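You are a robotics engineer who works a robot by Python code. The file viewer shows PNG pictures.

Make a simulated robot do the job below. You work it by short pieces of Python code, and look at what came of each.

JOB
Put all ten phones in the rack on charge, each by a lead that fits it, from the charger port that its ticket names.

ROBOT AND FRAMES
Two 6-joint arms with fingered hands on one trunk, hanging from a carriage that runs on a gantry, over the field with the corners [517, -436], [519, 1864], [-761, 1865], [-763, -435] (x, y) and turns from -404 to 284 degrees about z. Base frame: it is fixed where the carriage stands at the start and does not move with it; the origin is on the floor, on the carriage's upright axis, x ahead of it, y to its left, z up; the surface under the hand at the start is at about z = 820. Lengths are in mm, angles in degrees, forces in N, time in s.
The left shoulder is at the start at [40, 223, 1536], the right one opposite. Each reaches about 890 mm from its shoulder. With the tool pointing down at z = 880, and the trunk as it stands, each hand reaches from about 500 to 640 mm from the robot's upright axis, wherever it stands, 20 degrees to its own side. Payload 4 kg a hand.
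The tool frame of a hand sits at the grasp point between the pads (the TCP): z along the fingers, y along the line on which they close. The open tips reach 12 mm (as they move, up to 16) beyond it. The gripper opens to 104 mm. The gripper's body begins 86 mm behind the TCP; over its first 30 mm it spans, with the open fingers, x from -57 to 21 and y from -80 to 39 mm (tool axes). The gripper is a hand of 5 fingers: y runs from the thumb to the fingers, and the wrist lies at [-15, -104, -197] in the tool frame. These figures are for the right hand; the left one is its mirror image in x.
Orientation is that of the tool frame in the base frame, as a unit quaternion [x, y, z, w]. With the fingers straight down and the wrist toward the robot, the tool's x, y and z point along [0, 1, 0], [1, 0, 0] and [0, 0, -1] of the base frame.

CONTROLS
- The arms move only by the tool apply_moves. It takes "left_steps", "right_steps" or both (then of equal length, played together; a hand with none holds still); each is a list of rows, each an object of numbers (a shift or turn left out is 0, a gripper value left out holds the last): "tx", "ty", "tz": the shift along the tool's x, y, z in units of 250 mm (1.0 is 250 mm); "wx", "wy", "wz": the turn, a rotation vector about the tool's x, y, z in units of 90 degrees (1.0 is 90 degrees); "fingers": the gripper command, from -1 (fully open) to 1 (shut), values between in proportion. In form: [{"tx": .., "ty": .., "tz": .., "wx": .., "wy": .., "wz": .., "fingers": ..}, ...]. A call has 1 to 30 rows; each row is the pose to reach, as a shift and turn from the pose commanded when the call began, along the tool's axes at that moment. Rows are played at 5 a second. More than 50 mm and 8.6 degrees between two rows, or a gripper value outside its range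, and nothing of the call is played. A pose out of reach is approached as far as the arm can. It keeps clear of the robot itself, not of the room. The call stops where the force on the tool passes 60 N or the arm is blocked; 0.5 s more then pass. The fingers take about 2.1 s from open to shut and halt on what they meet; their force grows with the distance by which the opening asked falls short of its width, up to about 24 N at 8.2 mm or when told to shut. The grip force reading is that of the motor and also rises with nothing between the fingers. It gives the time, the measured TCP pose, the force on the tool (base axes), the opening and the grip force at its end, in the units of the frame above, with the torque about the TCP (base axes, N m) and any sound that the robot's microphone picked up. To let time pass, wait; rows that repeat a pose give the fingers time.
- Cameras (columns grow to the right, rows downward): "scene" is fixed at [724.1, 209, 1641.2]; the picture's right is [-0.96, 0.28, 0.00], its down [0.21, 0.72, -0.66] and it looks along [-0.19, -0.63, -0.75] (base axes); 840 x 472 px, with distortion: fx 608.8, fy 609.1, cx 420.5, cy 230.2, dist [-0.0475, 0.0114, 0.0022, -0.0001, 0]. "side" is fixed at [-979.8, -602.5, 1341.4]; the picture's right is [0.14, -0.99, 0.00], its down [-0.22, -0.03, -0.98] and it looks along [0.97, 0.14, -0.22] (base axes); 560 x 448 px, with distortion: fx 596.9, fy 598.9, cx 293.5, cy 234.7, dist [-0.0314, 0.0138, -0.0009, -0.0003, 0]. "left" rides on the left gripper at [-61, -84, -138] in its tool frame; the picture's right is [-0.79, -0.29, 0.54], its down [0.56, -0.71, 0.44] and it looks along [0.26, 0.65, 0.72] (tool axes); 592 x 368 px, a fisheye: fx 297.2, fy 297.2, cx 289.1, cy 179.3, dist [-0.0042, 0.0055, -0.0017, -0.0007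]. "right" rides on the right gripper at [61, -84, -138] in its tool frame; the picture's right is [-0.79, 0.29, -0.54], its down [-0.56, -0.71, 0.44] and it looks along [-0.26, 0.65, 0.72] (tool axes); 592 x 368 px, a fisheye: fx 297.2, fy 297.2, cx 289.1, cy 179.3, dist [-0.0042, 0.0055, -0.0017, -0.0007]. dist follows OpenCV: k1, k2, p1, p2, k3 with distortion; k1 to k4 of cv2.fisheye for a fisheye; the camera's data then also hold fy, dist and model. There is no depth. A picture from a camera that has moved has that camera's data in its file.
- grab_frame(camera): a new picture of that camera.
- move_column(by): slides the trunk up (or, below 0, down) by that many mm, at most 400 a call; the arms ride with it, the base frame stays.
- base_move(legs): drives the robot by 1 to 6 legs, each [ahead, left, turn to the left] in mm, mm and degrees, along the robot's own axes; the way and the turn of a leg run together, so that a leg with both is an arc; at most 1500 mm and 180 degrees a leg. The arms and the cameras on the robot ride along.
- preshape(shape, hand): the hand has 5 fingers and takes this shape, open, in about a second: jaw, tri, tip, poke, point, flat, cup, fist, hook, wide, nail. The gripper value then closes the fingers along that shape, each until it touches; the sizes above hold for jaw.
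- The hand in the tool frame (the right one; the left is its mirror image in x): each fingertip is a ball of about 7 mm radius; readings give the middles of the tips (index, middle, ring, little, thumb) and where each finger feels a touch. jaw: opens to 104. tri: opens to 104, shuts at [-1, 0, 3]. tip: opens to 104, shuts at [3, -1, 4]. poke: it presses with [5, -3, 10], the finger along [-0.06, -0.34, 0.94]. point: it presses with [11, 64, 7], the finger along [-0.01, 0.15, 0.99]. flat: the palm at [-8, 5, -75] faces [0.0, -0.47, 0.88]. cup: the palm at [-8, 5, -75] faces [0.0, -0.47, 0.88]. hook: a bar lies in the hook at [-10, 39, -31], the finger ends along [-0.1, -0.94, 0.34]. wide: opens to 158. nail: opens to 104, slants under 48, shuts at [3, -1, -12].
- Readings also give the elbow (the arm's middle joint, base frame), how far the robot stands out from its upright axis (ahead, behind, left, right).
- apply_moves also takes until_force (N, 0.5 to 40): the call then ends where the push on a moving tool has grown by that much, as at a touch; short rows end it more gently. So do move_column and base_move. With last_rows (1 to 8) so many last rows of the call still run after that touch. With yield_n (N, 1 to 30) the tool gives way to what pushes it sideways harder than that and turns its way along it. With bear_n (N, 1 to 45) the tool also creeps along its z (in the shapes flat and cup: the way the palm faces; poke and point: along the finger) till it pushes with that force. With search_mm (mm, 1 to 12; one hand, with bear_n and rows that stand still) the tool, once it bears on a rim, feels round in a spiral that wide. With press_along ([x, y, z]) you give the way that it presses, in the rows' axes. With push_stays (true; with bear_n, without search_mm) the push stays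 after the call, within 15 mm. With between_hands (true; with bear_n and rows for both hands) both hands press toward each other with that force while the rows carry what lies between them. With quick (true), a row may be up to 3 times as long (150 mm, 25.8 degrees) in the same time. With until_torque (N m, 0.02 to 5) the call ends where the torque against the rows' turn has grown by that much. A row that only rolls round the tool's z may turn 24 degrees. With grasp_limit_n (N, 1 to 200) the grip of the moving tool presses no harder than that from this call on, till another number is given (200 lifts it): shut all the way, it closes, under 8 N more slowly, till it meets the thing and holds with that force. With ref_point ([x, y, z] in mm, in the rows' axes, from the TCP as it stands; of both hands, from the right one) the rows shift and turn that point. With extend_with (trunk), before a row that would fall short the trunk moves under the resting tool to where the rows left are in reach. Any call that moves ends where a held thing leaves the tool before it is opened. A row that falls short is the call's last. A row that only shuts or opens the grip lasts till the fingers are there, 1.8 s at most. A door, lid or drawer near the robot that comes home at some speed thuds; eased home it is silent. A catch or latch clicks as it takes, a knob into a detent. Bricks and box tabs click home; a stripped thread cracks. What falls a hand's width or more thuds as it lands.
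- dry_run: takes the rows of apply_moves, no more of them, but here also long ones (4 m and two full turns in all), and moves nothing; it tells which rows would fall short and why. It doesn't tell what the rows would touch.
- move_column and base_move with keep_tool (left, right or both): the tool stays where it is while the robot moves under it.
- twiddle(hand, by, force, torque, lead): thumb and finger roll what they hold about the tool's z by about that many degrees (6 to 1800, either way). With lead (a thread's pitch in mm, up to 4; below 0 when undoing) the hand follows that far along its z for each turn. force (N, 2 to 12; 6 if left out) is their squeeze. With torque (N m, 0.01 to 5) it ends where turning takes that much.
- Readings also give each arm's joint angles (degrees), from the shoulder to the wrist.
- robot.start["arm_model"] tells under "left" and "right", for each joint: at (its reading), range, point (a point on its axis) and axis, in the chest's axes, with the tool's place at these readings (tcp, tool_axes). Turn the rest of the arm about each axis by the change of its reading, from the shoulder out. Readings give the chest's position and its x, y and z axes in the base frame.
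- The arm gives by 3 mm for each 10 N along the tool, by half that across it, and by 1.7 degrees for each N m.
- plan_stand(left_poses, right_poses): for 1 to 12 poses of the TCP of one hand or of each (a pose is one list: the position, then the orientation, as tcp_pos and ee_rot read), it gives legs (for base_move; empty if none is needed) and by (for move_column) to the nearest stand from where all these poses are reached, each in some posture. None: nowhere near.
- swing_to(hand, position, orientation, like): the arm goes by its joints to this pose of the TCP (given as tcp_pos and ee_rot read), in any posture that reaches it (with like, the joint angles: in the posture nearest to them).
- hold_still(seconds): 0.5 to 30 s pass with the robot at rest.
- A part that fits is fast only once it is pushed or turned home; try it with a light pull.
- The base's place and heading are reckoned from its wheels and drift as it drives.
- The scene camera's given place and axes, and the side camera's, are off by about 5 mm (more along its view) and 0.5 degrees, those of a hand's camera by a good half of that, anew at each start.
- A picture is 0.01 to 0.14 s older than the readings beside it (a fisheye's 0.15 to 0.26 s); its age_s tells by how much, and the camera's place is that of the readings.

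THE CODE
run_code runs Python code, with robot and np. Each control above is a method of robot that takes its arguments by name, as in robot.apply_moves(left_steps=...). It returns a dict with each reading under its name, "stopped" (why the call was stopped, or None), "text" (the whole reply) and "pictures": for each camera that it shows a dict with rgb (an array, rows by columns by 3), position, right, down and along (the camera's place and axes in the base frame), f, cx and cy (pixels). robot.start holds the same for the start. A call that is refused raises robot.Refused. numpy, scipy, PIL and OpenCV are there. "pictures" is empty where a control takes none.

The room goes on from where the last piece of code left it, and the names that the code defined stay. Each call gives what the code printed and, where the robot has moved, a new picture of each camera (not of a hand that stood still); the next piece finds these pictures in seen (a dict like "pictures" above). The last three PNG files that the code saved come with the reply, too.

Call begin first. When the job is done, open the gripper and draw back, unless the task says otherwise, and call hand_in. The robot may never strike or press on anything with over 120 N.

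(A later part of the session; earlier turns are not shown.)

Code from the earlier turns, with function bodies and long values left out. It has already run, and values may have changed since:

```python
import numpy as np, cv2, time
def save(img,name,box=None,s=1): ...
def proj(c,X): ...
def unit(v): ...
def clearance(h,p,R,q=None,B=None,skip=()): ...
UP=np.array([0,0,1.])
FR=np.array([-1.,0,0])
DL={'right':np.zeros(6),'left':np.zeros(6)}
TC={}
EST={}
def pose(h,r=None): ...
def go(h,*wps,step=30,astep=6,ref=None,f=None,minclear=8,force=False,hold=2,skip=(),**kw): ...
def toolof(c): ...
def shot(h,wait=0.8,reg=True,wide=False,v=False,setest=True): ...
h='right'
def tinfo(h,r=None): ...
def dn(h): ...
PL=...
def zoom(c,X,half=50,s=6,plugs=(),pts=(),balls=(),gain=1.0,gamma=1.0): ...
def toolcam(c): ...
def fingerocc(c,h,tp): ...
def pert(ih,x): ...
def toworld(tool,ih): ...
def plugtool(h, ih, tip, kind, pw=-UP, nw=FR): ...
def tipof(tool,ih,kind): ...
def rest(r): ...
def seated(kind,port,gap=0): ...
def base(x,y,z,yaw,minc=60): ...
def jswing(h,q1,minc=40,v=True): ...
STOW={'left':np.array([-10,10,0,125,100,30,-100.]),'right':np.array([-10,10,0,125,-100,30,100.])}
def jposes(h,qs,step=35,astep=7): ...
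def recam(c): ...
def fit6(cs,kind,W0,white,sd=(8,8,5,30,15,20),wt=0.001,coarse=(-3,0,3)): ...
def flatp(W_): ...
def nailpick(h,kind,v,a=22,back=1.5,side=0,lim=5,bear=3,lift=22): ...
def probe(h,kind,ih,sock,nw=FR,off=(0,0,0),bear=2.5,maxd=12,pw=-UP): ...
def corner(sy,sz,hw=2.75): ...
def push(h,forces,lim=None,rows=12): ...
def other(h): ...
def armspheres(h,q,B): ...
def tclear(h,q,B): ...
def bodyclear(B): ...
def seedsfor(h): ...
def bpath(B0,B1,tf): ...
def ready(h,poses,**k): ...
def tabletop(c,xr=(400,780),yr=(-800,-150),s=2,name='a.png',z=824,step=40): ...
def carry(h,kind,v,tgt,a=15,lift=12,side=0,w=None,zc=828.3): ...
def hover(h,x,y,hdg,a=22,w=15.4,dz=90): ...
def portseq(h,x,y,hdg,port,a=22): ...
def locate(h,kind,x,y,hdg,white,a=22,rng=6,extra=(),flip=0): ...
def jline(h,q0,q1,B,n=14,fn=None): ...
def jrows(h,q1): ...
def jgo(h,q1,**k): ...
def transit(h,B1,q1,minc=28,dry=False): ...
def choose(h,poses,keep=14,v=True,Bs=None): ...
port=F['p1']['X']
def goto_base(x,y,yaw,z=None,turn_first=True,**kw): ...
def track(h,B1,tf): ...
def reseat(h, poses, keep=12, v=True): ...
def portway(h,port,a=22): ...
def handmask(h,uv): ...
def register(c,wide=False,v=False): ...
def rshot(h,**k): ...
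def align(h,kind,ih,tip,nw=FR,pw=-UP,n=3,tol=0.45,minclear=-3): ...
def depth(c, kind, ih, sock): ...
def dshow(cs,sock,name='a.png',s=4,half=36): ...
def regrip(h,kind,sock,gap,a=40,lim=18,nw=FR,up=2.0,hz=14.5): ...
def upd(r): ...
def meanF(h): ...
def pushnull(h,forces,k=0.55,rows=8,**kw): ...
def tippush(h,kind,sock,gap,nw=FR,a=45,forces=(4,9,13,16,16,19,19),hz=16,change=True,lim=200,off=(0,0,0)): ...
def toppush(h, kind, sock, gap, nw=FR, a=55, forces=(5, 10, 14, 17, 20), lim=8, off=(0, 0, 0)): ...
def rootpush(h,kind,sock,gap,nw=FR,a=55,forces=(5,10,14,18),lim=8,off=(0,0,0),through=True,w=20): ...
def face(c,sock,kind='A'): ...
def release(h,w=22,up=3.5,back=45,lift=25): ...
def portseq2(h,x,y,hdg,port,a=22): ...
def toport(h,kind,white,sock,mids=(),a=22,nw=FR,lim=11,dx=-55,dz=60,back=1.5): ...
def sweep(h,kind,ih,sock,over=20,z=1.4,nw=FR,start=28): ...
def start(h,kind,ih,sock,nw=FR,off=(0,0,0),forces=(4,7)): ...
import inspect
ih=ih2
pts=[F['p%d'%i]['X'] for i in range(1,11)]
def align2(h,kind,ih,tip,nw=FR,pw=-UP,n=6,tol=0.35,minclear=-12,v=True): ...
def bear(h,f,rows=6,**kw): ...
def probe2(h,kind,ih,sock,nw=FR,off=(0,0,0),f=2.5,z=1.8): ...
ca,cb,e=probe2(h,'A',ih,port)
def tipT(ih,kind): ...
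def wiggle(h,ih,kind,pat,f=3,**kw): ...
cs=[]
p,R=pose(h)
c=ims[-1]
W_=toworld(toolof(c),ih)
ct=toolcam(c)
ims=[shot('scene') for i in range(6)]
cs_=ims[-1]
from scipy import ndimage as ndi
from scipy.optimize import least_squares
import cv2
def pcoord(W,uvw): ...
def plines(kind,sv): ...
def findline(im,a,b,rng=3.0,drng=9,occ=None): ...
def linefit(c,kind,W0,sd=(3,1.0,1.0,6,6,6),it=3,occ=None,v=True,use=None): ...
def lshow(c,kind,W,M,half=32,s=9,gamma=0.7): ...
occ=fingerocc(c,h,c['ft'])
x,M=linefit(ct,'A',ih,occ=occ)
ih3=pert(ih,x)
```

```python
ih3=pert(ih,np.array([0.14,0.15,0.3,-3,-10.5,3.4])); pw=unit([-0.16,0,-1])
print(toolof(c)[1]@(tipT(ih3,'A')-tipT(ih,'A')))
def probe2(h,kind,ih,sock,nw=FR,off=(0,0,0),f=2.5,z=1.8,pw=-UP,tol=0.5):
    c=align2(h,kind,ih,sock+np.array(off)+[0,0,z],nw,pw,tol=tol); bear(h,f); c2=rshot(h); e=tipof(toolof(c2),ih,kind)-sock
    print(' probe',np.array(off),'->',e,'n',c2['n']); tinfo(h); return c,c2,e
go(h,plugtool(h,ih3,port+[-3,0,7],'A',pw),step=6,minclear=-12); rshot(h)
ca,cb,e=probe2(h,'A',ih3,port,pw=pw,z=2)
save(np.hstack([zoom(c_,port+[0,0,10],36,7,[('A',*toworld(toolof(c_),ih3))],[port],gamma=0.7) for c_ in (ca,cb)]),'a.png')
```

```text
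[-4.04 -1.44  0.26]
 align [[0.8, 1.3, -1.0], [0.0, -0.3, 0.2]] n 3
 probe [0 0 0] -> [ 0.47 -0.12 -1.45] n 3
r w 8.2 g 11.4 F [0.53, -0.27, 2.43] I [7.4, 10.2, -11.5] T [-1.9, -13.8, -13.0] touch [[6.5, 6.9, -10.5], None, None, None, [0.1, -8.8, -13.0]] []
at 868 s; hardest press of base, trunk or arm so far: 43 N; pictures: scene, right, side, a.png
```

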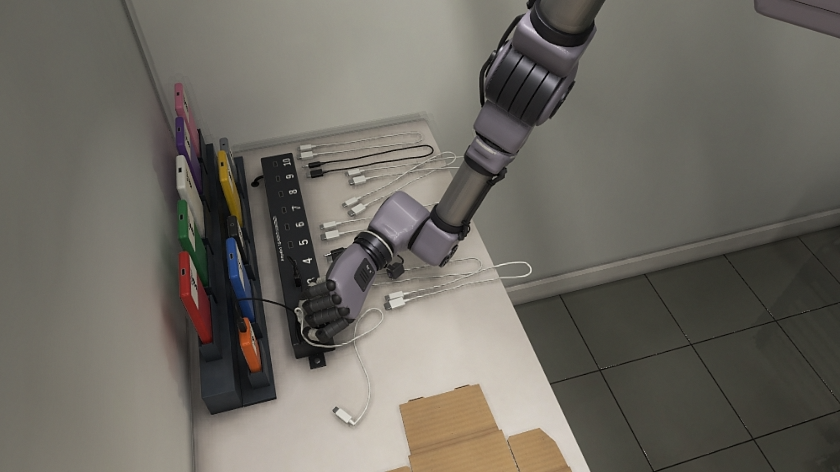

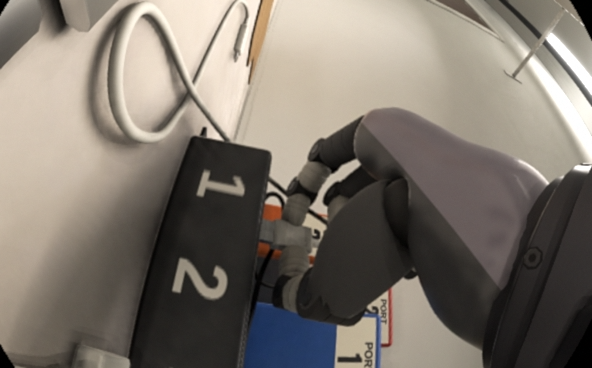

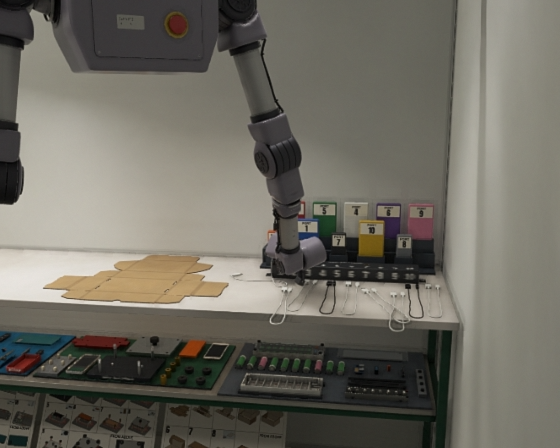

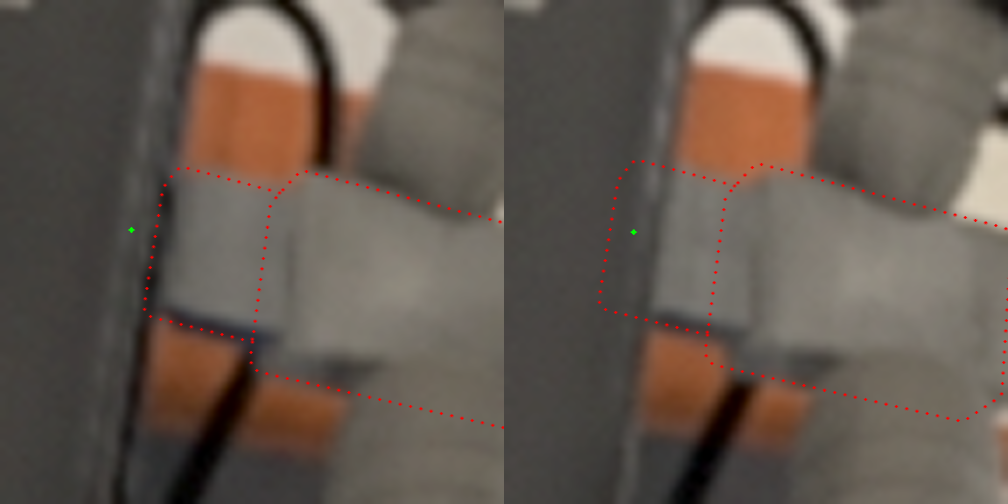

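```python
cs=[]
wiggle(h,ih3,'A',[(-x_,0,0) for x_ in (0.5,1,1.5,2,2.5,3,3,3,3,3)],f=3.5); c=rshot(h); cs.append(c); print(tipof(toolof(c),ih3,'A')-port); tinfo(h)
pushnull(h,(5,7)); c=rshot(h); cs.append(c); print(tipof(toolof(c),ih3,'A')-port)
save(np.hstack([zoom(c_,port+[0,0,10],36,7,[('A',*seated('A',port,0))],[port],gamma=0.7) for c_ in cs]),'a.png')
```

```text
[-1.18 -0.2  -1.68]
r w 7.9 g 11.4 F [0.82, 0.58, 3.88] I [7.4, 10.2, -11.5] T [-1.9, -13.8, -13.0] touch [[5.9, 6.2, -11.3], None, None, None, [0.3, -8.9, -13.1]] [] 
  F [0.82 0.28 4.25] -> push 5
  F [0.89 0.32 4.99] -> push 7
r w 7.9 g 10.1 F [0.59, 0.59, 6.18] I [7.4, 10.2, -11.5] T [-1.9, -13.8, -13.0] touch [[6.4, 5.5, -11.0], None, None, None, [-0.6, -9.1, -13.0]] [] 
[-0.18 -0.18 -2.4 ]
Traceback (most recent call last):
  File "code111", line 4, in <module>
    save(np.hstack([zoom(c_,port+[0,0,10],36,7,[('A',*seated('A',port,0))],[port],gamma=0.7) for c_ in cs]),'a.png')
                    ~~~~^^^^^^^^^^^^^^^^^^^^^^^^^^^^^^^^^^^^^^^^^^^^^^^^^^^^^^^^^^^^^^^^^^^^
  File "code30", line 4, in plugpts
    d=PL[kind]; p=unit(p); n=unit(np.array(n,float)-p*(p@np.array(n,float))); s=np.cross(n,p); C=np.array(C,float)
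                                                                                                 ~~~~~~~~^^^^^^^^^
ValueError: could not convert string to float: 'A'
at 877 s; hardest press of base, trunk or arm so far: 43 N; pictures: scene, side
```

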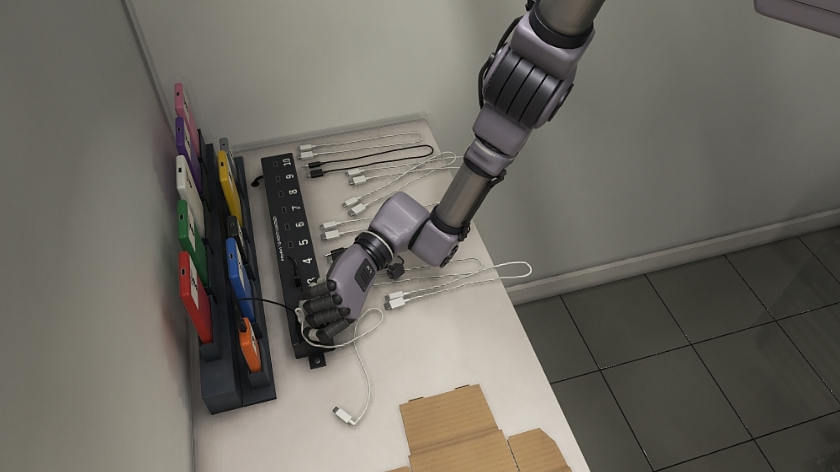

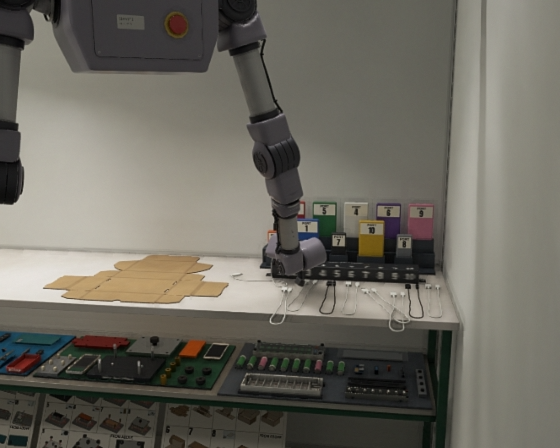

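```python
save(np.hstack([zoom(c_,port+[0,0,10],36,7,[seated('A',port,9.2)],[port],gamma=0.7) for c_ in cs]),'a.png'); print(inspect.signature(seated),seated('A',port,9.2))
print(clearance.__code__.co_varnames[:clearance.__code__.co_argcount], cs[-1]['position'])
```

```text
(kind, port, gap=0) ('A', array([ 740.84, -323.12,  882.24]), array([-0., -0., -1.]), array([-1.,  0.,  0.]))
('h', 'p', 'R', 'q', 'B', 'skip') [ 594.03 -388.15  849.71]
at 877 s; hardest press of base, trunk or arm so far: 43 N; pictures: a.png
```

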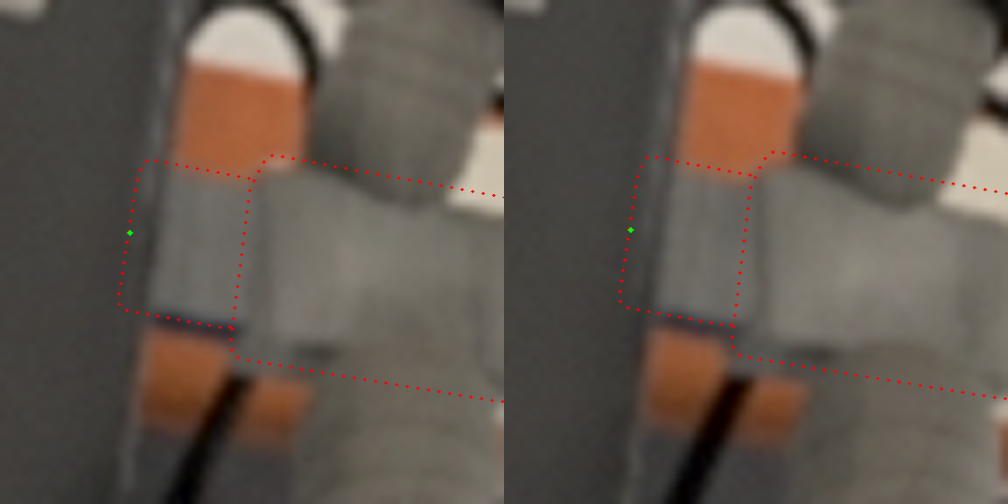

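```python
def scan(h,ih,kind,sock,steps,f=3):
    out=[]
    for d in steps:
        wiggle(h,ih,kind,[(d[0]*k,d[1]*k,0) for k in (0.5,1,1,1)],f=f); upd(robot.hold_still(seconds=0.6)); Fm=meanF(h); c=rshot(h,wait=0.5)
        e=tipof(toolof(c),ih,kind)-sock; print('  step',d,'e',e,'F',Fm); out.append(c)
    return out
bear(h,3)
cs=scan(h,ih3,'A',port,[(0,1),(0,1),(0,-1),(0,-1),(0,-1),(0,-1),(0,1),(0,1)])
```

```text
step (0, 1) e [-1.04  0.35 -1.8 ] F [ 0.58 -0.08  4.1 ]
  step (0, 1) e [-1.37  1.27 -1.57] F [ 0.16 -0.56  2.39]
  step (0, -1) e [-1.36  0.57 -1.54] F [0.44 0.1  2.35]
  step (0, -1) e [-0.89  0.08 -1.83] F [0.84 0.69 3.37]
  step (0, -1) e [-1.15 -0.58 -1.8 ] F [0.7  0.8  3.54]
  step (0, -1) e [-1.24 -1.43 -1.77] F [0.68 1.4  3.47]
  step (0, 1) e [-1.49 -0.87 -1.51] F [0.22 0.53 2.35]
  step (0, 1) e [-1.03 -0.22 -1.47] F [ 0.55 -0.35  1.78]
at 896 s; hardest press of base, trunk or arm so far: 43 N; pictures: scene, side
```

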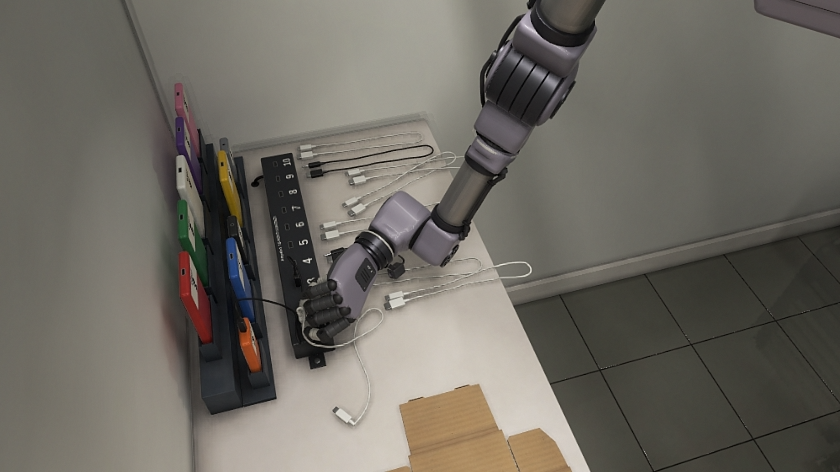

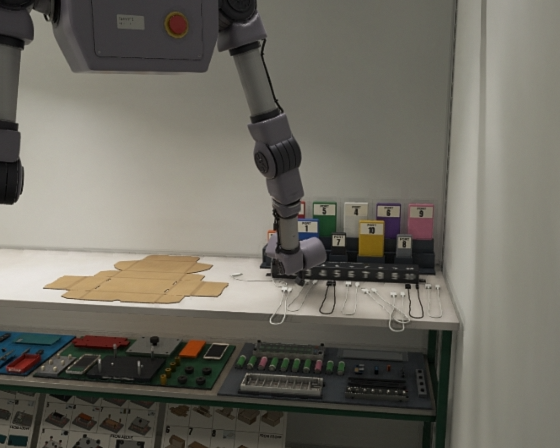

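```python
import linecache
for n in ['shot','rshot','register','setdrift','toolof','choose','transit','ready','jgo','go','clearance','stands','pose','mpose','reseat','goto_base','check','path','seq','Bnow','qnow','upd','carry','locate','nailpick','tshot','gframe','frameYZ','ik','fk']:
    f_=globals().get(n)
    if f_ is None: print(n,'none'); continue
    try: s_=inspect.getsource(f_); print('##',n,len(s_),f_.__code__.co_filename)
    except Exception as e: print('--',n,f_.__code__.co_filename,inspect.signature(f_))
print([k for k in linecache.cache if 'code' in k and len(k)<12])
print(TC,DL,STOW)
```

```text
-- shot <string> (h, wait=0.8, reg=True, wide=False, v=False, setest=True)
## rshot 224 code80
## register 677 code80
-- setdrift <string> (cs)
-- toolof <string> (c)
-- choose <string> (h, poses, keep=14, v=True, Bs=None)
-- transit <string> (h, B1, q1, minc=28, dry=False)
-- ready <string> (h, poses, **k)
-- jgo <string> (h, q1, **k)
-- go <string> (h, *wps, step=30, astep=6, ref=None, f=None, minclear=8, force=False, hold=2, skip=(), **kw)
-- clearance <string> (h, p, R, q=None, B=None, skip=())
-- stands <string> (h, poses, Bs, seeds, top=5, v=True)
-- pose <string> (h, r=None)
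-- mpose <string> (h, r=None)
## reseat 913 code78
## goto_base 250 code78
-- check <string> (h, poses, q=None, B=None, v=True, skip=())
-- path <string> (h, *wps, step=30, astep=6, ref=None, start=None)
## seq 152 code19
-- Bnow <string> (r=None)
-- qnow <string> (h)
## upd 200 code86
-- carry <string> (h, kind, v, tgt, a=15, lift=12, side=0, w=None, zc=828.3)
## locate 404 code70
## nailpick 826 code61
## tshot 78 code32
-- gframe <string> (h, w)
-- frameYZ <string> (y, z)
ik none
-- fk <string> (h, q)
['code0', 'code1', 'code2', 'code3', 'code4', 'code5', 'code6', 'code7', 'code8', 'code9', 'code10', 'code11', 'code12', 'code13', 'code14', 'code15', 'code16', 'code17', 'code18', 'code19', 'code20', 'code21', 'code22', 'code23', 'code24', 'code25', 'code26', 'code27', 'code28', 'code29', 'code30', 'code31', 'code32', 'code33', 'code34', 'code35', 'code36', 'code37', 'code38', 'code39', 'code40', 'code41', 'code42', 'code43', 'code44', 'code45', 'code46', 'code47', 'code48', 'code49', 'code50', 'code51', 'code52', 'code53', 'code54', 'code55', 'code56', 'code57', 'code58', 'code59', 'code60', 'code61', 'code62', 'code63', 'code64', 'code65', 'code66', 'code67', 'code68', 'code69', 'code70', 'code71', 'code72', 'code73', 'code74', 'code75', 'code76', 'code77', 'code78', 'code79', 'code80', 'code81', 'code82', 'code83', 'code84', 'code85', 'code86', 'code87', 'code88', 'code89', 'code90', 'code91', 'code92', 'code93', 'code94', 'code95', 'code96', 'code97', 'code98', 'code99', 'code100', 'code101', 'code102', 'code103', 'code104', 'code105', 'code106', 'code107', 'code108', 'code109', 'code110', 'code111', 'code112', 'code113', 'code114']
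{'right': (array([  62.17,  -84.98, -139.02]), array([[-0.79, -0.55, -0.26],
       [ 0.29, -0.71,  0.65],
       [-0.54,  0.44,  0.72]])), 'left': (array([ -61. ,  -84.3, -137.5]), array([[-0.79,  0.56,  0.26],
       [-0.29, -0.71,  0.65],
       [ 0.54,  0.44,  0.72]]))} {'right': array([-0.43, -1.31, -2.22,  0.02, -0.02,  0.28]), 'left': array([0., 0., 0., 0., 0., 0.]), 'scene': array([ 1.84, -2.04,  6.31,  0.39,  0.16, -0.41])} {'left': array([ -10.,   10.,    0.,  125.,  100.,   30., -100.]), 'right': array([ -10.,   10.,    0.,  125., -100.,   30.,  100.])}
at 896 s; hardest press of base, trunk or arm so far: 43 N; pictures: none, as the robot has not moved
```

```python
import re
def src(n):
    out=None
    for i in range(len([k for k in linecache.cache if re.fullmatch(r'code\d+',k)])):
        L=linecache.cache.get('code%d'%i)
        if not L: continue
        L=L[2]
        for j,l in enumerate(L):
            if re.match(r"(.*''')?def %s\("%n,l):
                k=j+1
                while k<len(L) and (L[k].startswith(' ') ): k+=1
                out='#%d '%i+''.join(L[j:k])
    return out
for n in ['shot','rshot','register','setdrift','toolof','pose','mpose','go','clearance','check','choose','stands','transit','ready','jgo','reseat','goto_base','carry','locate','nailpick','gpose','gframe','fithand','inhand0','plugtool']:
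    print(src(n))
```

```text
for o in out[:top]: print(round(o[0]),o[1],'margin',round(o[2]),'clear',round(o[3]),'q5',round(o[4]),np.round(o[5][JI]).astype(int),np.round(o[6][JI]).astype(int))
    return out

#71 def transit(h,B1,q1,minc=28,dry=False):
    B0=Bnow(); B1=np.array(B1,float); q0=qnow(h); q1=np.array(q1,float); oh=other(h); qo=qnow(oh); same=np.abs(B1-B0).max()<6
    def both(hh,q,B): return np.array([clearance(hh,*armspheres(hh,q,B),q,B)[0],tclear(hh,q,B)])
    def jl(a,b,B): return np.min([both(h,a+(b-a)*s,B) for s in np.linspace(0,1,14)[1:]],0)
    cap=np.minimum(np.minimum(both(h,q0,B0),both(h,q1,B1)),[80,60]); w0,w1,wm=q0[4:],q1[4:],(q0[4:]+q1[4:])/2
    up=lambda q,d,e:np.array([q[0]+e,q[1],0,min(q[3]+d,136),*q[4:]])
    cands=[[q0],[q1]]+[[up(q,d,e)] for q in (q0,q1,(q0+q1)/2) for d,e in ((25,5),(25,-20),(45,-30))]
    for arm in ([-30,15,0,120],[-45,20,0,125],[-10,10,0,125],[-45,45,0,110]): cands+=[[np.array([*arm,*w0]),np.array([*arm,*w1])]]
    best=None
    for i,ms in enumerate(cands):
        if any(abs(m[5])<20 for m in ms) and i>1: continue
        a=jl(q0,ms[0],B0) if i else np.array([999.,999]); b=jl(ms[-1],q1,B1) if i!=1 else np.array([999.,999])
        if len(ms)>1: a=np.minimum(a,jl(ms[0],ms[1],B0))
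        for tf in ((True,) if same else (True,False)):
            L=[] if same else bpath(B0,B1,tf)
            c=np.min([a,b]+[np.minimum(np.minimum(both(h,ms[-1],B),both(oh,qo,B)),bodyclear(B)) for B in L[1:]],0)
            s=np.minimum(c,cap).sum()-(0 if i<2 else 3*len(ms))
            if best is None or s>best[0]: best=(s,c,i,ms,tf)
    s,c,i,ms,tf=best; print('transit via',i,'clear',np.round(c),'cap',np.round(cap))
    if c[0]<min(minc,cap[0]-4) or c[1]<min(5,cap[1]-10): raise RuntimeError('transit too close')
    if dry: return
    if i:
        for m in ms: jgo(h,m)
    if not same: goto_base(B1[0],B1[1],B1[3],B1[2],tf)
    if i!=1: jgo(h,q1)
    EST[h]=None

#68 def ready(h,poses,**k):
    B,q=choose(h,poses,**k); moved=np.abs(B-Bnow()).max()>=6; transit(h,B,q); go(h,poses[0]); c=shot(h,wide=moved,v=moved)
    if moved and c['n']>=5: setdrift([c])
    return c

#71 def jgo(h,q1,**k):
    q1=np.array(q1,float); q0=qnow(h); EST[h]=None
    if q0[5]*q1[5]<0 or abs(q0[5])<14:
        sg=np.sign(q1[5]); d=q1[5]-q0[5]; sa=np.clip((-sg*20-q0[5])/d,0,1); sb=np.clip((sg*20-q0[5])/d,0,1)
        if sa>0.03: jrows(h,q0+(q1-q0)*sa)
        qb=q0+(q1-q0)*sb; cl=jline(h,qnow(h),qb,Bnow())
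        if cl<25: raise RuntimeError('swing too close %s'%cl)
        swing(h,*armspheres(h,qb,Bnow()),qb)
        if sb>0.99: return
    jrows(h,q1)

#78 def reseat(h,poses,keep=12,v=True):
    # a stand for the coming poses, reached under the resting tool
    q0=qnow(h); ps=[pose(h)]+list(poses); cur=stands(h,ps,Bnow()[None],[q0],v=False)
    if cur and cur[0][0]>=keep and Bnow()[0]<206: print('stay',round(cur[0][0])); return
    out=stands(h,ps,GRID[h],[q0],v=False); B0=Bnow(); out.sort(key=lambda o:-(min(o[0],28)-np.linalg.norm(o[1][:3]-B0[:3])/80-abs(o[1][3]-B0[3])/10))
    for o in out[:60]:
        res=[(track(h,o[1],tf),tf) for tf in ((False,) if B0[0]>206 else (True,False))]; (m,q),tf=max(res,key=lambda r:r[0][0])
        if m>=min(8,marginb(h,q0[None])[0]-1) and np.abs(q-o[5]).max()<5:
            print('reseat',round(o[0]),o[1],'way',round(m),np.round(o[5][JI]).astype(int),np.round(o[6][JI]).astype(int))
            goto_base(o[1][0],o[1][1],o[1][3],o[1][2],tf,keep_tool=h); return
    raise RuntimeError('no stand to slide to (%d)'%len(out))

#78 def goto_base(x,y,yaw,z=None,turn_first=True,**kw):
    assert x<=203
    r=_gb(x,y,yaw,z,turn_first,**kw); e=Bnow()-[x,y,z if z is not None else Bnow()[2],yaw]
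    if np.abs(e).max()>15: raise RuntimeError('base off %s %s'%(e,rest(r)))
    return r

#68 def carry(h,kind,v,tgt,a=15,lift=12,side=0,w=None,zc=828.3):
    p_=hd(v[2]); W=PL[kind]['W']; g=gpose(h,np.array([v[0],v[1],zc])+side*np.cross(UP,p_),p_,UP,a,W); fingers(h,fw(w or W+8),2)
    go(h,(g[0]+[0,0,24],g[1]),minclear=-2); go(h,(g[0]+[0,0,14],g[1]),minclear=-2); c=shot(h); go(h,(g[0]+[0,0,13],g[1]),minclear=-2)
    quiet(go,h,(g[0]+[0,0,-3],g[1]),step=1.5,until_force=2,minclear=-9); EST[h]=None; c1=tshot(h); z=np.mean(c1['tips'],0)[2]; print(' tips z',round(z,1))
    if z>TZ+PL[kind]['T']+7.6: print('TOO HIGH'); return [c1]
    fingers(h,1.0,4,grasp_limit_n=5); c2=tshot(h); p,R=pose(h); go(h,(p+[0,0,lift],R),step=4,minclear=-9); c3=tshot(h)
    if not ST['r'].get(h+'_touch') or ST['r'][h+'_grip_width']<1: print('NOT HELD'); return [c1,c2,c3]
    for t in tgt:
        g2=gpose(h,np.array([t[0],t[1],z+(t[3] if len(t)>3 else lift)]),hd(t[2]),UP,a,W); r=go(h,g2,step=12,astep=4,minclear=-9)
        if r['stopped']: return [c1,c2,c3,tshot(h)]
    p,R=pose(h); quiet(go,h,(np.array([p[0],p[1],p[2]-(t[3] if len(t)>3 else lift)-3]),R),step=2,until_force=1.5,minclear=-9); EST[h]=None; c4=tshot(h)
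    fingers(h,fw(W+8),2); p,R=pose(h); go(h,(p+[0,0,22],R),step=6,minclear=-9)
    return [c1,c2,c3,c4]

#70 def locate(h,kind,x,y,hdg,white,a=22,rng=6,extra=(),flip=0):
    g=gpose(h,(x,y,828.3),hd(hdg+flip),UP,a,PL[kind]['W']); go(h,(g[0]-25*hd(hdg+flip)+[0,0,42],g[1]),minclear=0); c=shot(h)
    if c['n']<3: EST[h]=toolof(c)
    v,sc=fitflat([c]+list(extra),kind,x,y,hdg,white,rng=rng); print('flat',v,round(sc,3),'n',c['n']); c['W']=(kind,np.array([v[0],v[1],TZ+PL[kind]['T']/2]),hd(v[2]),UP)
    return v,c

#61 def nailpick(h,kind,v,a=22,back=1.5,side=0,lim=5,bear=3,lift=22):
    p_=hd(v[2]); g=gpose(h,np.array([v[0],v[1],828.3])-back*p_+side*np.cross(UP,p_),p_,UP,a,PL[kind]['W'])
    go(h,(g[0]+[0,0,22],g[1]),minclear=-2); go(h,(g[0]+[0,0,11],g[1]),minclear=-2); c=shot(h)
    go(h,(g[0]+[0,0,10],g[1]),minclear=-2)
    quiet(go,h,(g[0]+[0,0,-5],g[1]),step=1.5,until_force=2.5,minclear=-9); EST[h]=None
    upd(robot.apply_moves(**{h+'_steps':[{}]*5},bear_n=bear,press_along=dn(h))); c2=tshot(h); print(' tips',c2['tips'],c2['n'])
    if np.mean(c2['tips'],0)[2]>830.6: print('NOT DOWN'); return [c2]
    upd(robot.apply_moves(**{h+'_steps':[{'fingers':1.0}]*3},bear_n=bear,press_along=dn(h),grasp_limit_n=lim)); EST[h]=None
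    c3=tshot(h); p,R=pose(h); go(h,(p+[0,0,lift],R),step=5,minclear=-9); c4=tshot(h)
    return [c2,c3,c4]

#19 def gpose(h,C,p,n,a=45,w=16):
    p=unit(p); n=unit(np.array(n,float)-p*(p@np.array(n,float)))
    z=p*np.sin(np.radians(a))-n*np.cos(np.radians(a)); y=np.cross(p,n) if h=='right' else np.cross(n,p)
    o,G=gframe(h,w); R=frameYZ(y,z)@G.T
    return np.array(C,float)-R@o,R

#19 def gframe(h,w):
    I,T=tips(h,w); y=unit(I-T); z=unit(np.array([0,0,1.])-y*y[2]); return (I+T)/2,np.stack([np.cross(y,z),y,z],1)

#35 def fithand(cs,kind,ih,white,sd=(3,1.0,1.2,5,7,5),wt=0.0015,tp=None):
    h=cs[0]['hand']; tp=tp or ST['r'][h+'_fingertips']; occ=fingerocc(cs[0],h,tp); cts=[toolcam(c) for c in cs]; sd=np.array(sd,float)
    for c in cts: grads(c,1.2); grads(c,0.6)
    def f(x,sig): return -np.mean([escore(c,kind,*pert(ih,x),sig,None,occ) for c in cts])+wt*np.sum((x/sd)**2)
    G=[np.array([a,b,0,0,0,c_]) for a in (-3,-1.5,0,1.5,3) for b in (-1.5,0,1.5) for c_ in (-8,-4,0,4,8)]
    v=min(G,key=lambda x:f(x,1.2)); st=np.array([1,0.7,1,3,4,3.])
    for sig in (1.2,0.6,0.6):
        s=minimize(f,v,args=(sig,),method='Nelder-Mead',options=dict(initial_simplex=np.vstack([v,v+np.diag(st)]),xatol=0.03,fatol=1e-5,maxfev=500)); v=s.x; st=st*0.7
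    return v,-s.fun

#35 def inhand0(h,kind,a,back=2.0,w=None):
    d=PL[kind]; o,G=gframe(h,d['W']); sx=1 if h=='right' else -1
    p=G@np.array([sx*np.cos(np.radians(a)),0,np.sin(np.radians(a))]); n=G@np.array([sx*np.sin(np.radians(a)),0,-np.cos(np.radians(a))])
    return o+back*p-n*(8.0-d['T']/2),p,n

#39 def plugtool(h,ih,tip,kind,pw=-UP,nw=FR):
    # tool pose that puts the held plug's tip end at tip, axis pw, face nw
    C,p,n=ih; M=np.stack([p,np.cross(n,p),n],1); pw=unit(pw); nw=unit(nw-pw*(pw@nw)); W_=np.stack([pw,np.cross(nw,pw),nw],1); R=W_@M.T
    return np.array(tip,float)-R@(C+p*(PL[kind]['L']/2+PL[kind]['l'])),R
at 896 s; hardest press of base, trunk or arm so far: 43 N; pictures: none, as the robot has not moved
```

```python
for n in ['shot','rshot','register','setdrift','toolof','pose','mpose','go','clearance','check','choose','stands']:
    print(src(n))
```

```text
#19 def shot(h,wait=0.8,reg=True,wide=False,v=False,setest=True):
    if wait: upd(robot.hold_still(seconds=wait))
    c=dict(robot.grab_frame(camera=h)['pictures'][h])
    if h not in ('left','right'): return corr(c,DL[h]) if h in DL else c
    c['hand']=h; c['raw']=(c['position'].copy(),camR(c)); c['tp'],c['tR']=rawpose(h)
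    c=corr(c,DL[h]); c['cal']=(c['position'].copy(),camR(c)); c=setcam(c,DR['R']@c['position']+DR['t'],DR['R']@camR(c)); c['n']=0
    if reg:
        c,n=register(c,wide,v); c['n']=n
        if n>=5 and setest: EST[h]=toolof(c)
    return c

#80 def rshot(h,**k):
    c=shot(h,**k)
    if c['n']<2:
        c2,n=register(c,wide=True)
        if n>=3: c=c2; c['n']=n
    if c['n']>=2: EST[h]=toolof(c)
    c['tips']=tipsw(h,c); c['ft']=ST['r'][h+'_fingertips']; return c

#80 def register(c,wide=False,v=False):
    c0=c; n=0; e=[9]
    for rng,thr in (((10,0.8),(3,0.8)) if wide else ((4,0.8),)):
        ob=[o for o in observe(c,rng,thr) if not(rng>5 and o[0][0] in '0123uv')]
        for it in range(6):
            if len(ob)<2 or (len(ob)==2 and min(o[2] for o in ob)<0.9): return c0,0
            c1,e=pnp(c0,ob,*((8,0.6) if wide else (1.2,0.15)))
            bad=e>max(0.5,e.max()*0.6)
            if not bad.any(): break
            ob=[o for o,b_ in zip(ob,bad) if not b_]
        c=c1; n=len(ob)
    if v: print('reg n',n,'rms',round(float(np.sqrt(np.mean(e**2))),2),'shift',toolof(c)[0]-toolof(c0)[0],logR(camR(c)@camR(c0).T))
    return c,n

#19 def setdrift(cs):
    yaw=np.mean([logR(camR(c)@c['cal'][1].T)[2] for c in cs]); DR['R']=Rz(yaw)
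    t=np.mean([c['position']-DR['R']@c['cal'][0] for c in cs],0); t[2]=0; DR['t']=t
    print('drift yaw',round(yaw,2),'at work',DR['R']@np.array([740,-500,860.])+t-np.array([740,-500,860.]))

#19 def toolof(c):
    o,Rc=TC[c['hand']]; R=camR(c)@Rc.T; return c['position']-R@o,R

#19 def pose(h,r=None):
    if r is None and EST.get(h) is not None: return EST[h][0].copy(),EST[h][1].copy()
    return mpose(h,r)

#19 def mpose(h,r=None):
    p,R=rawpose(h,r); return DR['R']@p+DR['t'],DR['R']@R

#19 def go(h,*wps,step=30,astep=6,ref=None,f=None,minclear=8,force=False,hold=2,skip=(),**kw):
    ps=path(h,*wps,step=step,astep=astep,ref=ref); o=check(h,ps,v=False,skip=skip)
    c0=clearance(h,*pose(h),qnow(h),Bnow(),skip)[0]
    if not force and (o['bad'] or o['clear'][0]<min(minclear,c0-0.5) or o['jump']>45): raise RuntimeError('path refused %s'%o)
    ps=ps+[ps[-1]]*hold
    r=play(h,ps,f,**kw); p,R=mpose(h)
    e=np.linalg.norm(p-ps[-1][0]); ea=np.linalg.norm(logR(R.T@ps[-1][1]))
    if (e>7 or ea>1.5) and not r['stopped']: print('off target by',round(e,1),round(ea,1),[l for l in r['text'].split('\n') if 'short' in l or 'reach' in l])
    return r

#9 def clearance(h,p,R,q=None,B=None,skip=()):
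    C,r=spheres(h,p,R,q,B); best=(1e9,None,None)
    for k,(lo,hi) in boxes().items():
        if k in skip: continue
        lo=np.array(lo,float);hi=np.array(hi,float)
        dd=np.maximum(lo-C,C-hi); d=np.linalg.norm(np.maximum(dd,0),axis=1)+np.minimum(dd.max(1),0)-r; i=d.argmin()
        if d[i]<best[0]: best=(round(float(d[i]),1),k,int(i))
    return best

#9 def check(h,poses,q=None,B=None,v=True,skip=()):
    q=qnow(h) if q is None else q; B=Bnow() if B is None else B; mm=1e9; cl=(1e9,); bad=None; jump=0
    for i,(p,R) in enumerate(poses):
        Q,E=ikb(h,p,R,B,q,30); jump=max(jump,np.abs(Q[0]-q).max()); q=Q[0]
        if E[0]>1.5 and bad is None: bad=(i,round(E[0]))
        mm=min(mm,marginb(h,Q)[0]); c=clearance(h,p,R,q,B,skip)
        if c[0]<cl[0]: cl=c+(i,)
    o=dict(n=len(poses),bad=bad,margin=round(mm),jump=round(jump),clear=cl,q=np.round(q))
    if v: print(o)
    return o

#71 def choose(h,poses,keep=14,v=True,Bs=None):
    q0=qnow(h); pen=lambda o:(0 if o[5][5]*q0[5]>0 else 6)
    cur=stands(h,poses,Bnow()[None],np.vstack([q0[None],seedsfor(h)]),v=False); cur.sort(key=lambda o:-(min(o[0],25)-pen(o)))
    if cur and cur[0][0]>=keep: o=cur[0]
    else:
        out=stands(h,poses,GRID[h] if Bs is None else Bs,seedsfor(h),v=False); B0=Bnow()
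        out.sort(key=lambda o:-(min(o[0],30)-pen(o)/2-np.linalg.norm(o[1][:3]-B0[:3])/150-abs(o[1][3]-B0[3])/20)); o=None
        for cand in out[:300]:
            if bodyclear(cand[1])>40 and tclear(other(h),STOW[other(h)],cand[1])>50: o=cand; break
        if o is None: raise RuntimeError('no stand (%d raw)'%len(out))
    if v: print('stand',round(o[0]),o[1],'margin',round(o[2]),'clear',round(o[3]),'q5',round(o[4]),np.round(o[5][JI]).astype(int),np.round(o[6][JI]).astype(int))
    return o[1],o[5]

#19 def stands(h,poses,Bs,seeds,top=5,v=True):
    out=[]
    for s in seeds:
        idx=np.arange(len(Bs)); Q=np.repeat(np.array(s,float)[None],len(Bs),0); M=np.full(len(Bs),99.); C=np.full(len(Bs),999.); S5=np.full(len(Bs),99.); Q0=None
        for i,(p,R) in enumerate(poses):
            Qn,E=ikb(h,p,R,Bs[idx],Q,25 if i==0 else 10); ok=E<1.5
            if i>0: ok&=np.abs(Qn-Q).max(1)<60
            else: Q0=Qn.copy()
            M=np.minimum(M,marginb(h,Qn)); C=np.minimum(C,armclear(h,Qn,Bs[idx])); S5=np.minimum(S5,np.abs(Qn[:,5]))
            idx,Q,M,C,S5,Q0=idx[ok],Qn[ok],M[ok],C[ok],S5[ok],Q0[ok]
            if len(idx)==0: break
        for k in range(len(idx)): out.append((min(M[k],C[k]/2,S5[k]*1.5),Bs[idx[k]],M[k],C[k],S5[k],Q0[k],Q[k]))
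    out.sort(key=lambda o:-o[0])
    if v:
        for o in out[:top]: print(round(o[0]),o[1],'margin',round(o[2]),'clear',round(o[3]),'q5',round(o[4]),np.round(o[5][JI]).astype(int),np.round(o[6][JI]).astype(int))
    return out
at 896 s; hardest press of base, trunk or arm so far: 43 N; pictures: none, as the robot has not moved
```

```python
def lift(h,dz,step=2):
    p,R=pose(h); go(h,(p+[0,0,dz],R),step=step,minclear=-14)
def avgshot(h,n=3):
    ims=[rshot(h)]+[shot(h,wait=0,reg=False) for i in range(n-1)]; c=ims[0]; c['rgb']=np.mean([i['rgb'].astype(float) for i in ims],0).astype(np.uint8); return c
lift(h,6); lift(h,14,5); c=avgshot(h); ct=toolcam(c); occ=fingerocc(c,h,c['ft'])
x,M=linefit(ct,'A',ih3,occ=occ); ih4=pert(ih3,x)
print('tip moves',toolof(c)[1]@(tipT(ih4,'A')-tipT(ih3,'A')), 'axis',toworld(toolof(c),ih4)[1])
save(np.hstack([lshow(ct,'A',ih3,M),lshow(ct,'A',ih4,M)]),'a.png')
ims=[shot('scene',wait=0) for i in range(6)]
cs_=ims[-1]; cs_['rgb']=np.mean([i['rgb'].astype(float) for i in ims],0).astype(np.uint8); W_=toworld(toolof(c),ih4)
save(np.hstack([zoom(cs_,W_[0],24,11,[('A',*W_)],pts,gamma=0.6),zoom(cs_,W_[0],24,11,gamma=0.6)]),'b.png')
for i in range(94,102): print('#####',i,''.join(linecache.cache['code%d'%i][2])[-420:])
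```

```text
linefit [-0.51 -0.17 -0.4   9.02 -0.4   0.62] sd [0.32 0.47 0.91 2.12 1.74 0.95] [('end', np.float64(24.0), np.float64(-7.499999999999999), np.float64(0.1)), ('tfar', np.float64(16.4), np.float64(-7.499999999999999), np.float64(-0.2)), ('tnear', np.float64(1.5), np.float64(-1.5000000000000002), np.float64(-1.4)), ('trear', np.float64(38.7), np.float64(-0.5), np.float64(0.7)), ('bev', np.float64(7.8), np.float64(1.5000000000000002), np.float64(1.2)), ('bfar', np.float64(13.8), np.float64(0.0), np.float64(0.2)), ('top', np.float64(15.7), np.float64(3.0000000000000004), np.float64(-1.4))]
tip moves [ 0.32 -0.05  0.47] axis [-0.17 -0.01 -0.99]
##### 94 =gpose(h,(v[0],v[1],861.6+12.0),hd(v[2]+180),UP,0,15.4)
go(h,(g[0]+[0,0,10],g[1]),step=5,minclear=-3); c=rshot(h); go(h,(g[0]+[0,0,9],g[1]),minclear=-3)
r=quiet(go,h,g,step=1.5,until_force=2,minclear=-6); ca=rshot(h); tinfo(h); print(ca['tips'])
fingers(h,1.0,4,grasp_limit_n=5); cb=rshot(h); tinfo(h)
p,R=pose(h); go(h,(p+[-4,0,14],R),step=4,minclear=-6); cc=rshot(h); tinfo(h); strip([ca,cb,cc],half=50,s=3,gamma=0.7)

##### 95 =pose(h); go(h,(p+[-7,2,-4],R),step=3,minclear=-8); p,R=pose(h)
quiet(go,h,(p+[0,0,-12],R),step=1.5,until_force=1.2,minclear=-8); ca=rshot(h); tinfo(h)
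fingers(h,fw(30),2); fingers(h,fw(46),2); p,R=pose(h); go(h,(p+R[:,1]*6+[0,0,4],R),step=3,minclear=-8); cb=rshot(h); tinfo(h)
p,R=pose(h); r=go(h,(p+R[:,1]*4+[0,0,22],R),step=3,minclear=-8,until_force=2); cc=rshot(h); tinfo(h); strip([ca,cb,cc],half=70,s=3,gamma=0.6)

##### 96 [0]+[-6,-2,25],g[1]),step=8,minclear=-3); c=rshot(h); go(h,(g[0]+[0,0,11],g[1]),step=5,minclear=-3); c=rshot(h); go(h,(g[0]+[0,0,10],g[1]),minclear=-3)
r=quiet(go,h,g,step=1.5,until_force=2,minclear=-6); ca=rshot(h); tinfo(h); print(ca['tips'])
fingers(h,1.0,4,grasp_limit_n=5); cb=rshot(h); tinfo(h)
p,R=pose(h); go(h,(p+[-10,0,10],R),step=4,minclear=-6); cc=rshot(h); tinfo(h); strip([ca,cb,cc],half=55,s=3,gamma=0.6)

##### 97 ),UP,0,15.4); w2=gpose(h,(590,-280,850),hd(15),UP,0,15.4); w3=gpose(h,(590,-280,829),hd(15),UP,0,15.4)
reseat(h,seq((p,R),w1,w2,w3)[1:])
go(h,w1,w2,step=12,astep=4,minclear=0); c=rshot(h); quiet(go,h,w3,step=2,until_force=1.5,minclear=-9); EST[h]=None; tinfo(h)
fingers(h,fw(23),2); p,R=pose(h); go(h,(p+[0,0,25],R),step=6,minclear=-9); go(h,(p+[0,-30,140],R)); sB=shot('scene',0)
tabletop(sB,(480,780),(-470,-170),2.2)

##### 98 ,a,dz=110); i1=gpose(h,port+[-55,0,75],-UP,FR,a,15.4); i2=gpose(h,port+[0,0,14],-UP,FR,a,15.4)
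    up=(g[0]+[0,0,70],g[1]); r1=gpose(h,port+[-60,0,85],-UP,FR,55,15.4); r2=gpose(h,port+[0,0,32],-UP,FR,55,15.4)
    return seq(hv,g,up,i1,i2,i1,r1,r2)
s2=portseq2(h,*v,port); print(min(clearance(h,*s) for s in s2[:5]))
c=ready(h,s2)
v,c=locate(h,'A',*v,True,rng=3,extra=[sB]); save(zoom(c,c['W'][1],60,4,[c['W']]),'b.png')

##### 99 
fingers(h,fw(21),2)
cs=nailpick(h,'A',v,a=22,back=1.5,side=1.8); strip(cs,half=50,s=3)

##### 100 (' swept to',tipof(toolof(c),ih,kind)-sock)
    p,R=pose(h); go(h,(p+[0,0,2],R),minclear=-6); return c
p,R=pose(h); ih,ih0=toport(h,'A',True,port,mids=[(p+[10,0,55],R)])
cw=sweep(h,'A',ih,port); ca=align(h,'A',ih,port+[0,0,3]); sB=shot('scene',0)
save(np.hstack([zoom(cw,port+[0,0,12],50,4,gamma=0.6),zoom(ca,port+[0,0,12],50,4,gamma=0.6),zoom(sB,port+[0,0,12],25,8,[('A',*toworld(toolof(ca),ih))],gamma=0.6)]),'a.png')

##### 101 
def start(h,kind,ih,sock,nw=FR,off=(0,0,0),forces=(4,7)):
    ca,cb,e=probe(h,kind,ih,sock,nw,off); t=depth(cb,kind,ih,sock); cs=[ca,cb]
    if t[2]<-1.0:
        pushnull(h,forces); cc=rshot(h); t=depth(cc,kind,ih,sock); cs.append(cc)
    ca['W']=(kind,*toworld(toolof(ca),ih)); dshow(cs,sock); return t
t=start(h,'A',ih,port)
at 899 s; hardest press of base, trunk or arm so far: 43 N; pictures: scene, right, side, a.png, b.png
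```

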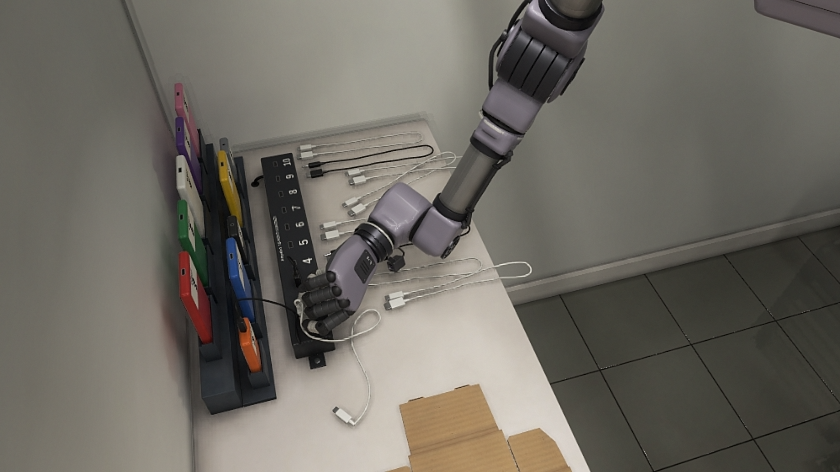

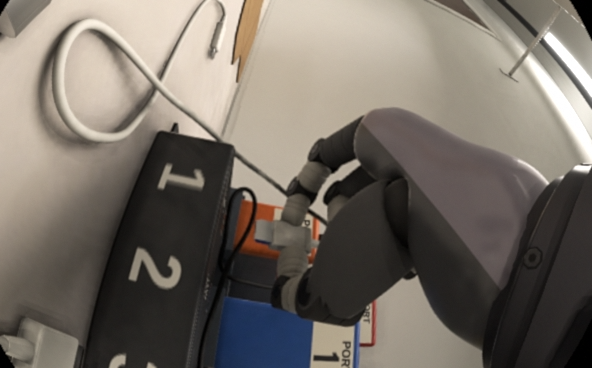

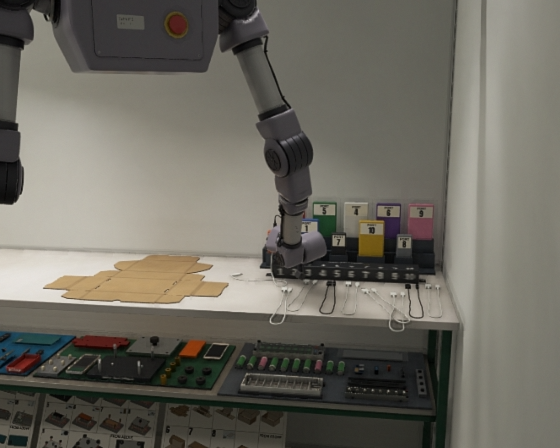

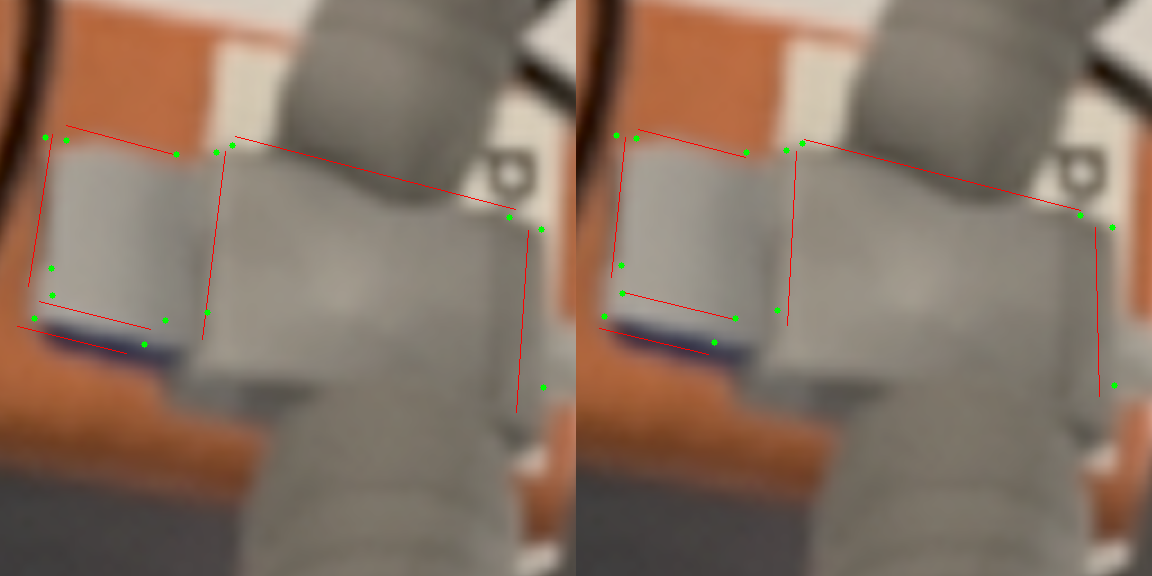

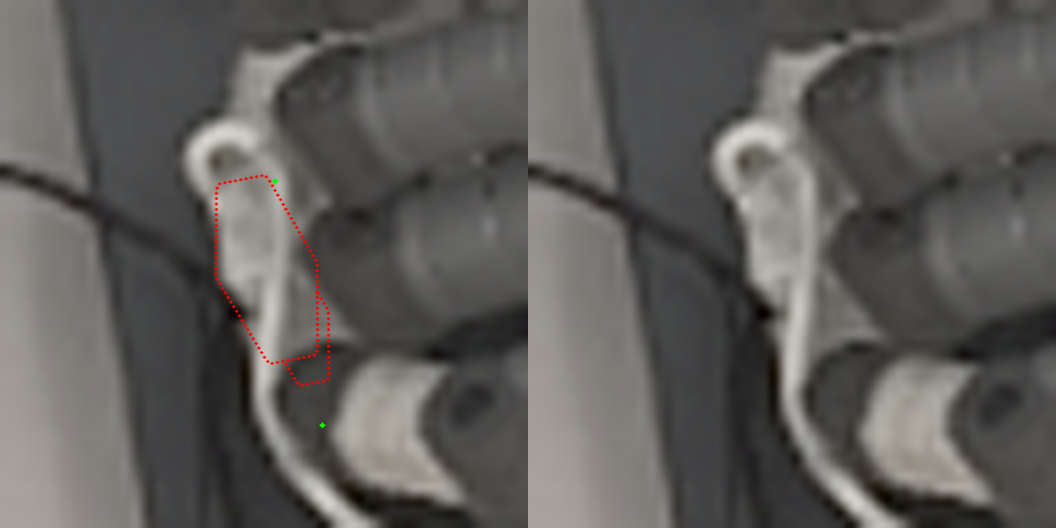

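```python
ray=unit([0.9,0.44,0]); res={}
for k in (2.0,3.8,-1.8,0.8):
    ca,cb,e=probe2(h,'A',ih3,port,pw=unit([-0.19,0,-1]),z=2,off=ray*k); res[k]=(cb,e)
    if e[2]<-2.4: break
    lift(h,4)
save(np.hstack([zoom(r_[0],port+[0,0,10],30,5,[seated('A',port,9.2)],[port],gamma=0.7) for r_ in res.values()]),'a.png')
```

```text
align [[0.4, 0.5, 1.6], [-0.1, -0.4, -0.4]] n 3
 probe [1.8  0.88 0.  ] -> [ 1.69  0.41 -2.22] n 3
r w 8.2 g 5.3 F [-0.06, 0.48, 1.76] I [7.4, 10.2, -11.5] T [-2.8, -14.0, -13.3] touch [[5.9, 5.7, -10.4], None, None, None, [-0.1, -8.9, -13.3]] [] 
 align [[-0.4, -0.2, -0.9]] n 3
 probe [3.41 1.67 0.  ] -> [ 3.05  1.42 -2.47] n 3
r w 8.5 g 5.4 F [0.37, 0.13, 1.84] I [7.4, 10.2, -11.5] T [-0.7, -15.1, -13.2] touch [[5.1, 5.9, -11.0], None, None, None, [-0.2, -9.1, -13.0]] []
at 910 s; hardest press of base, trunk or arm so far: 43 N; pictures: scene, right, side, a.png
```

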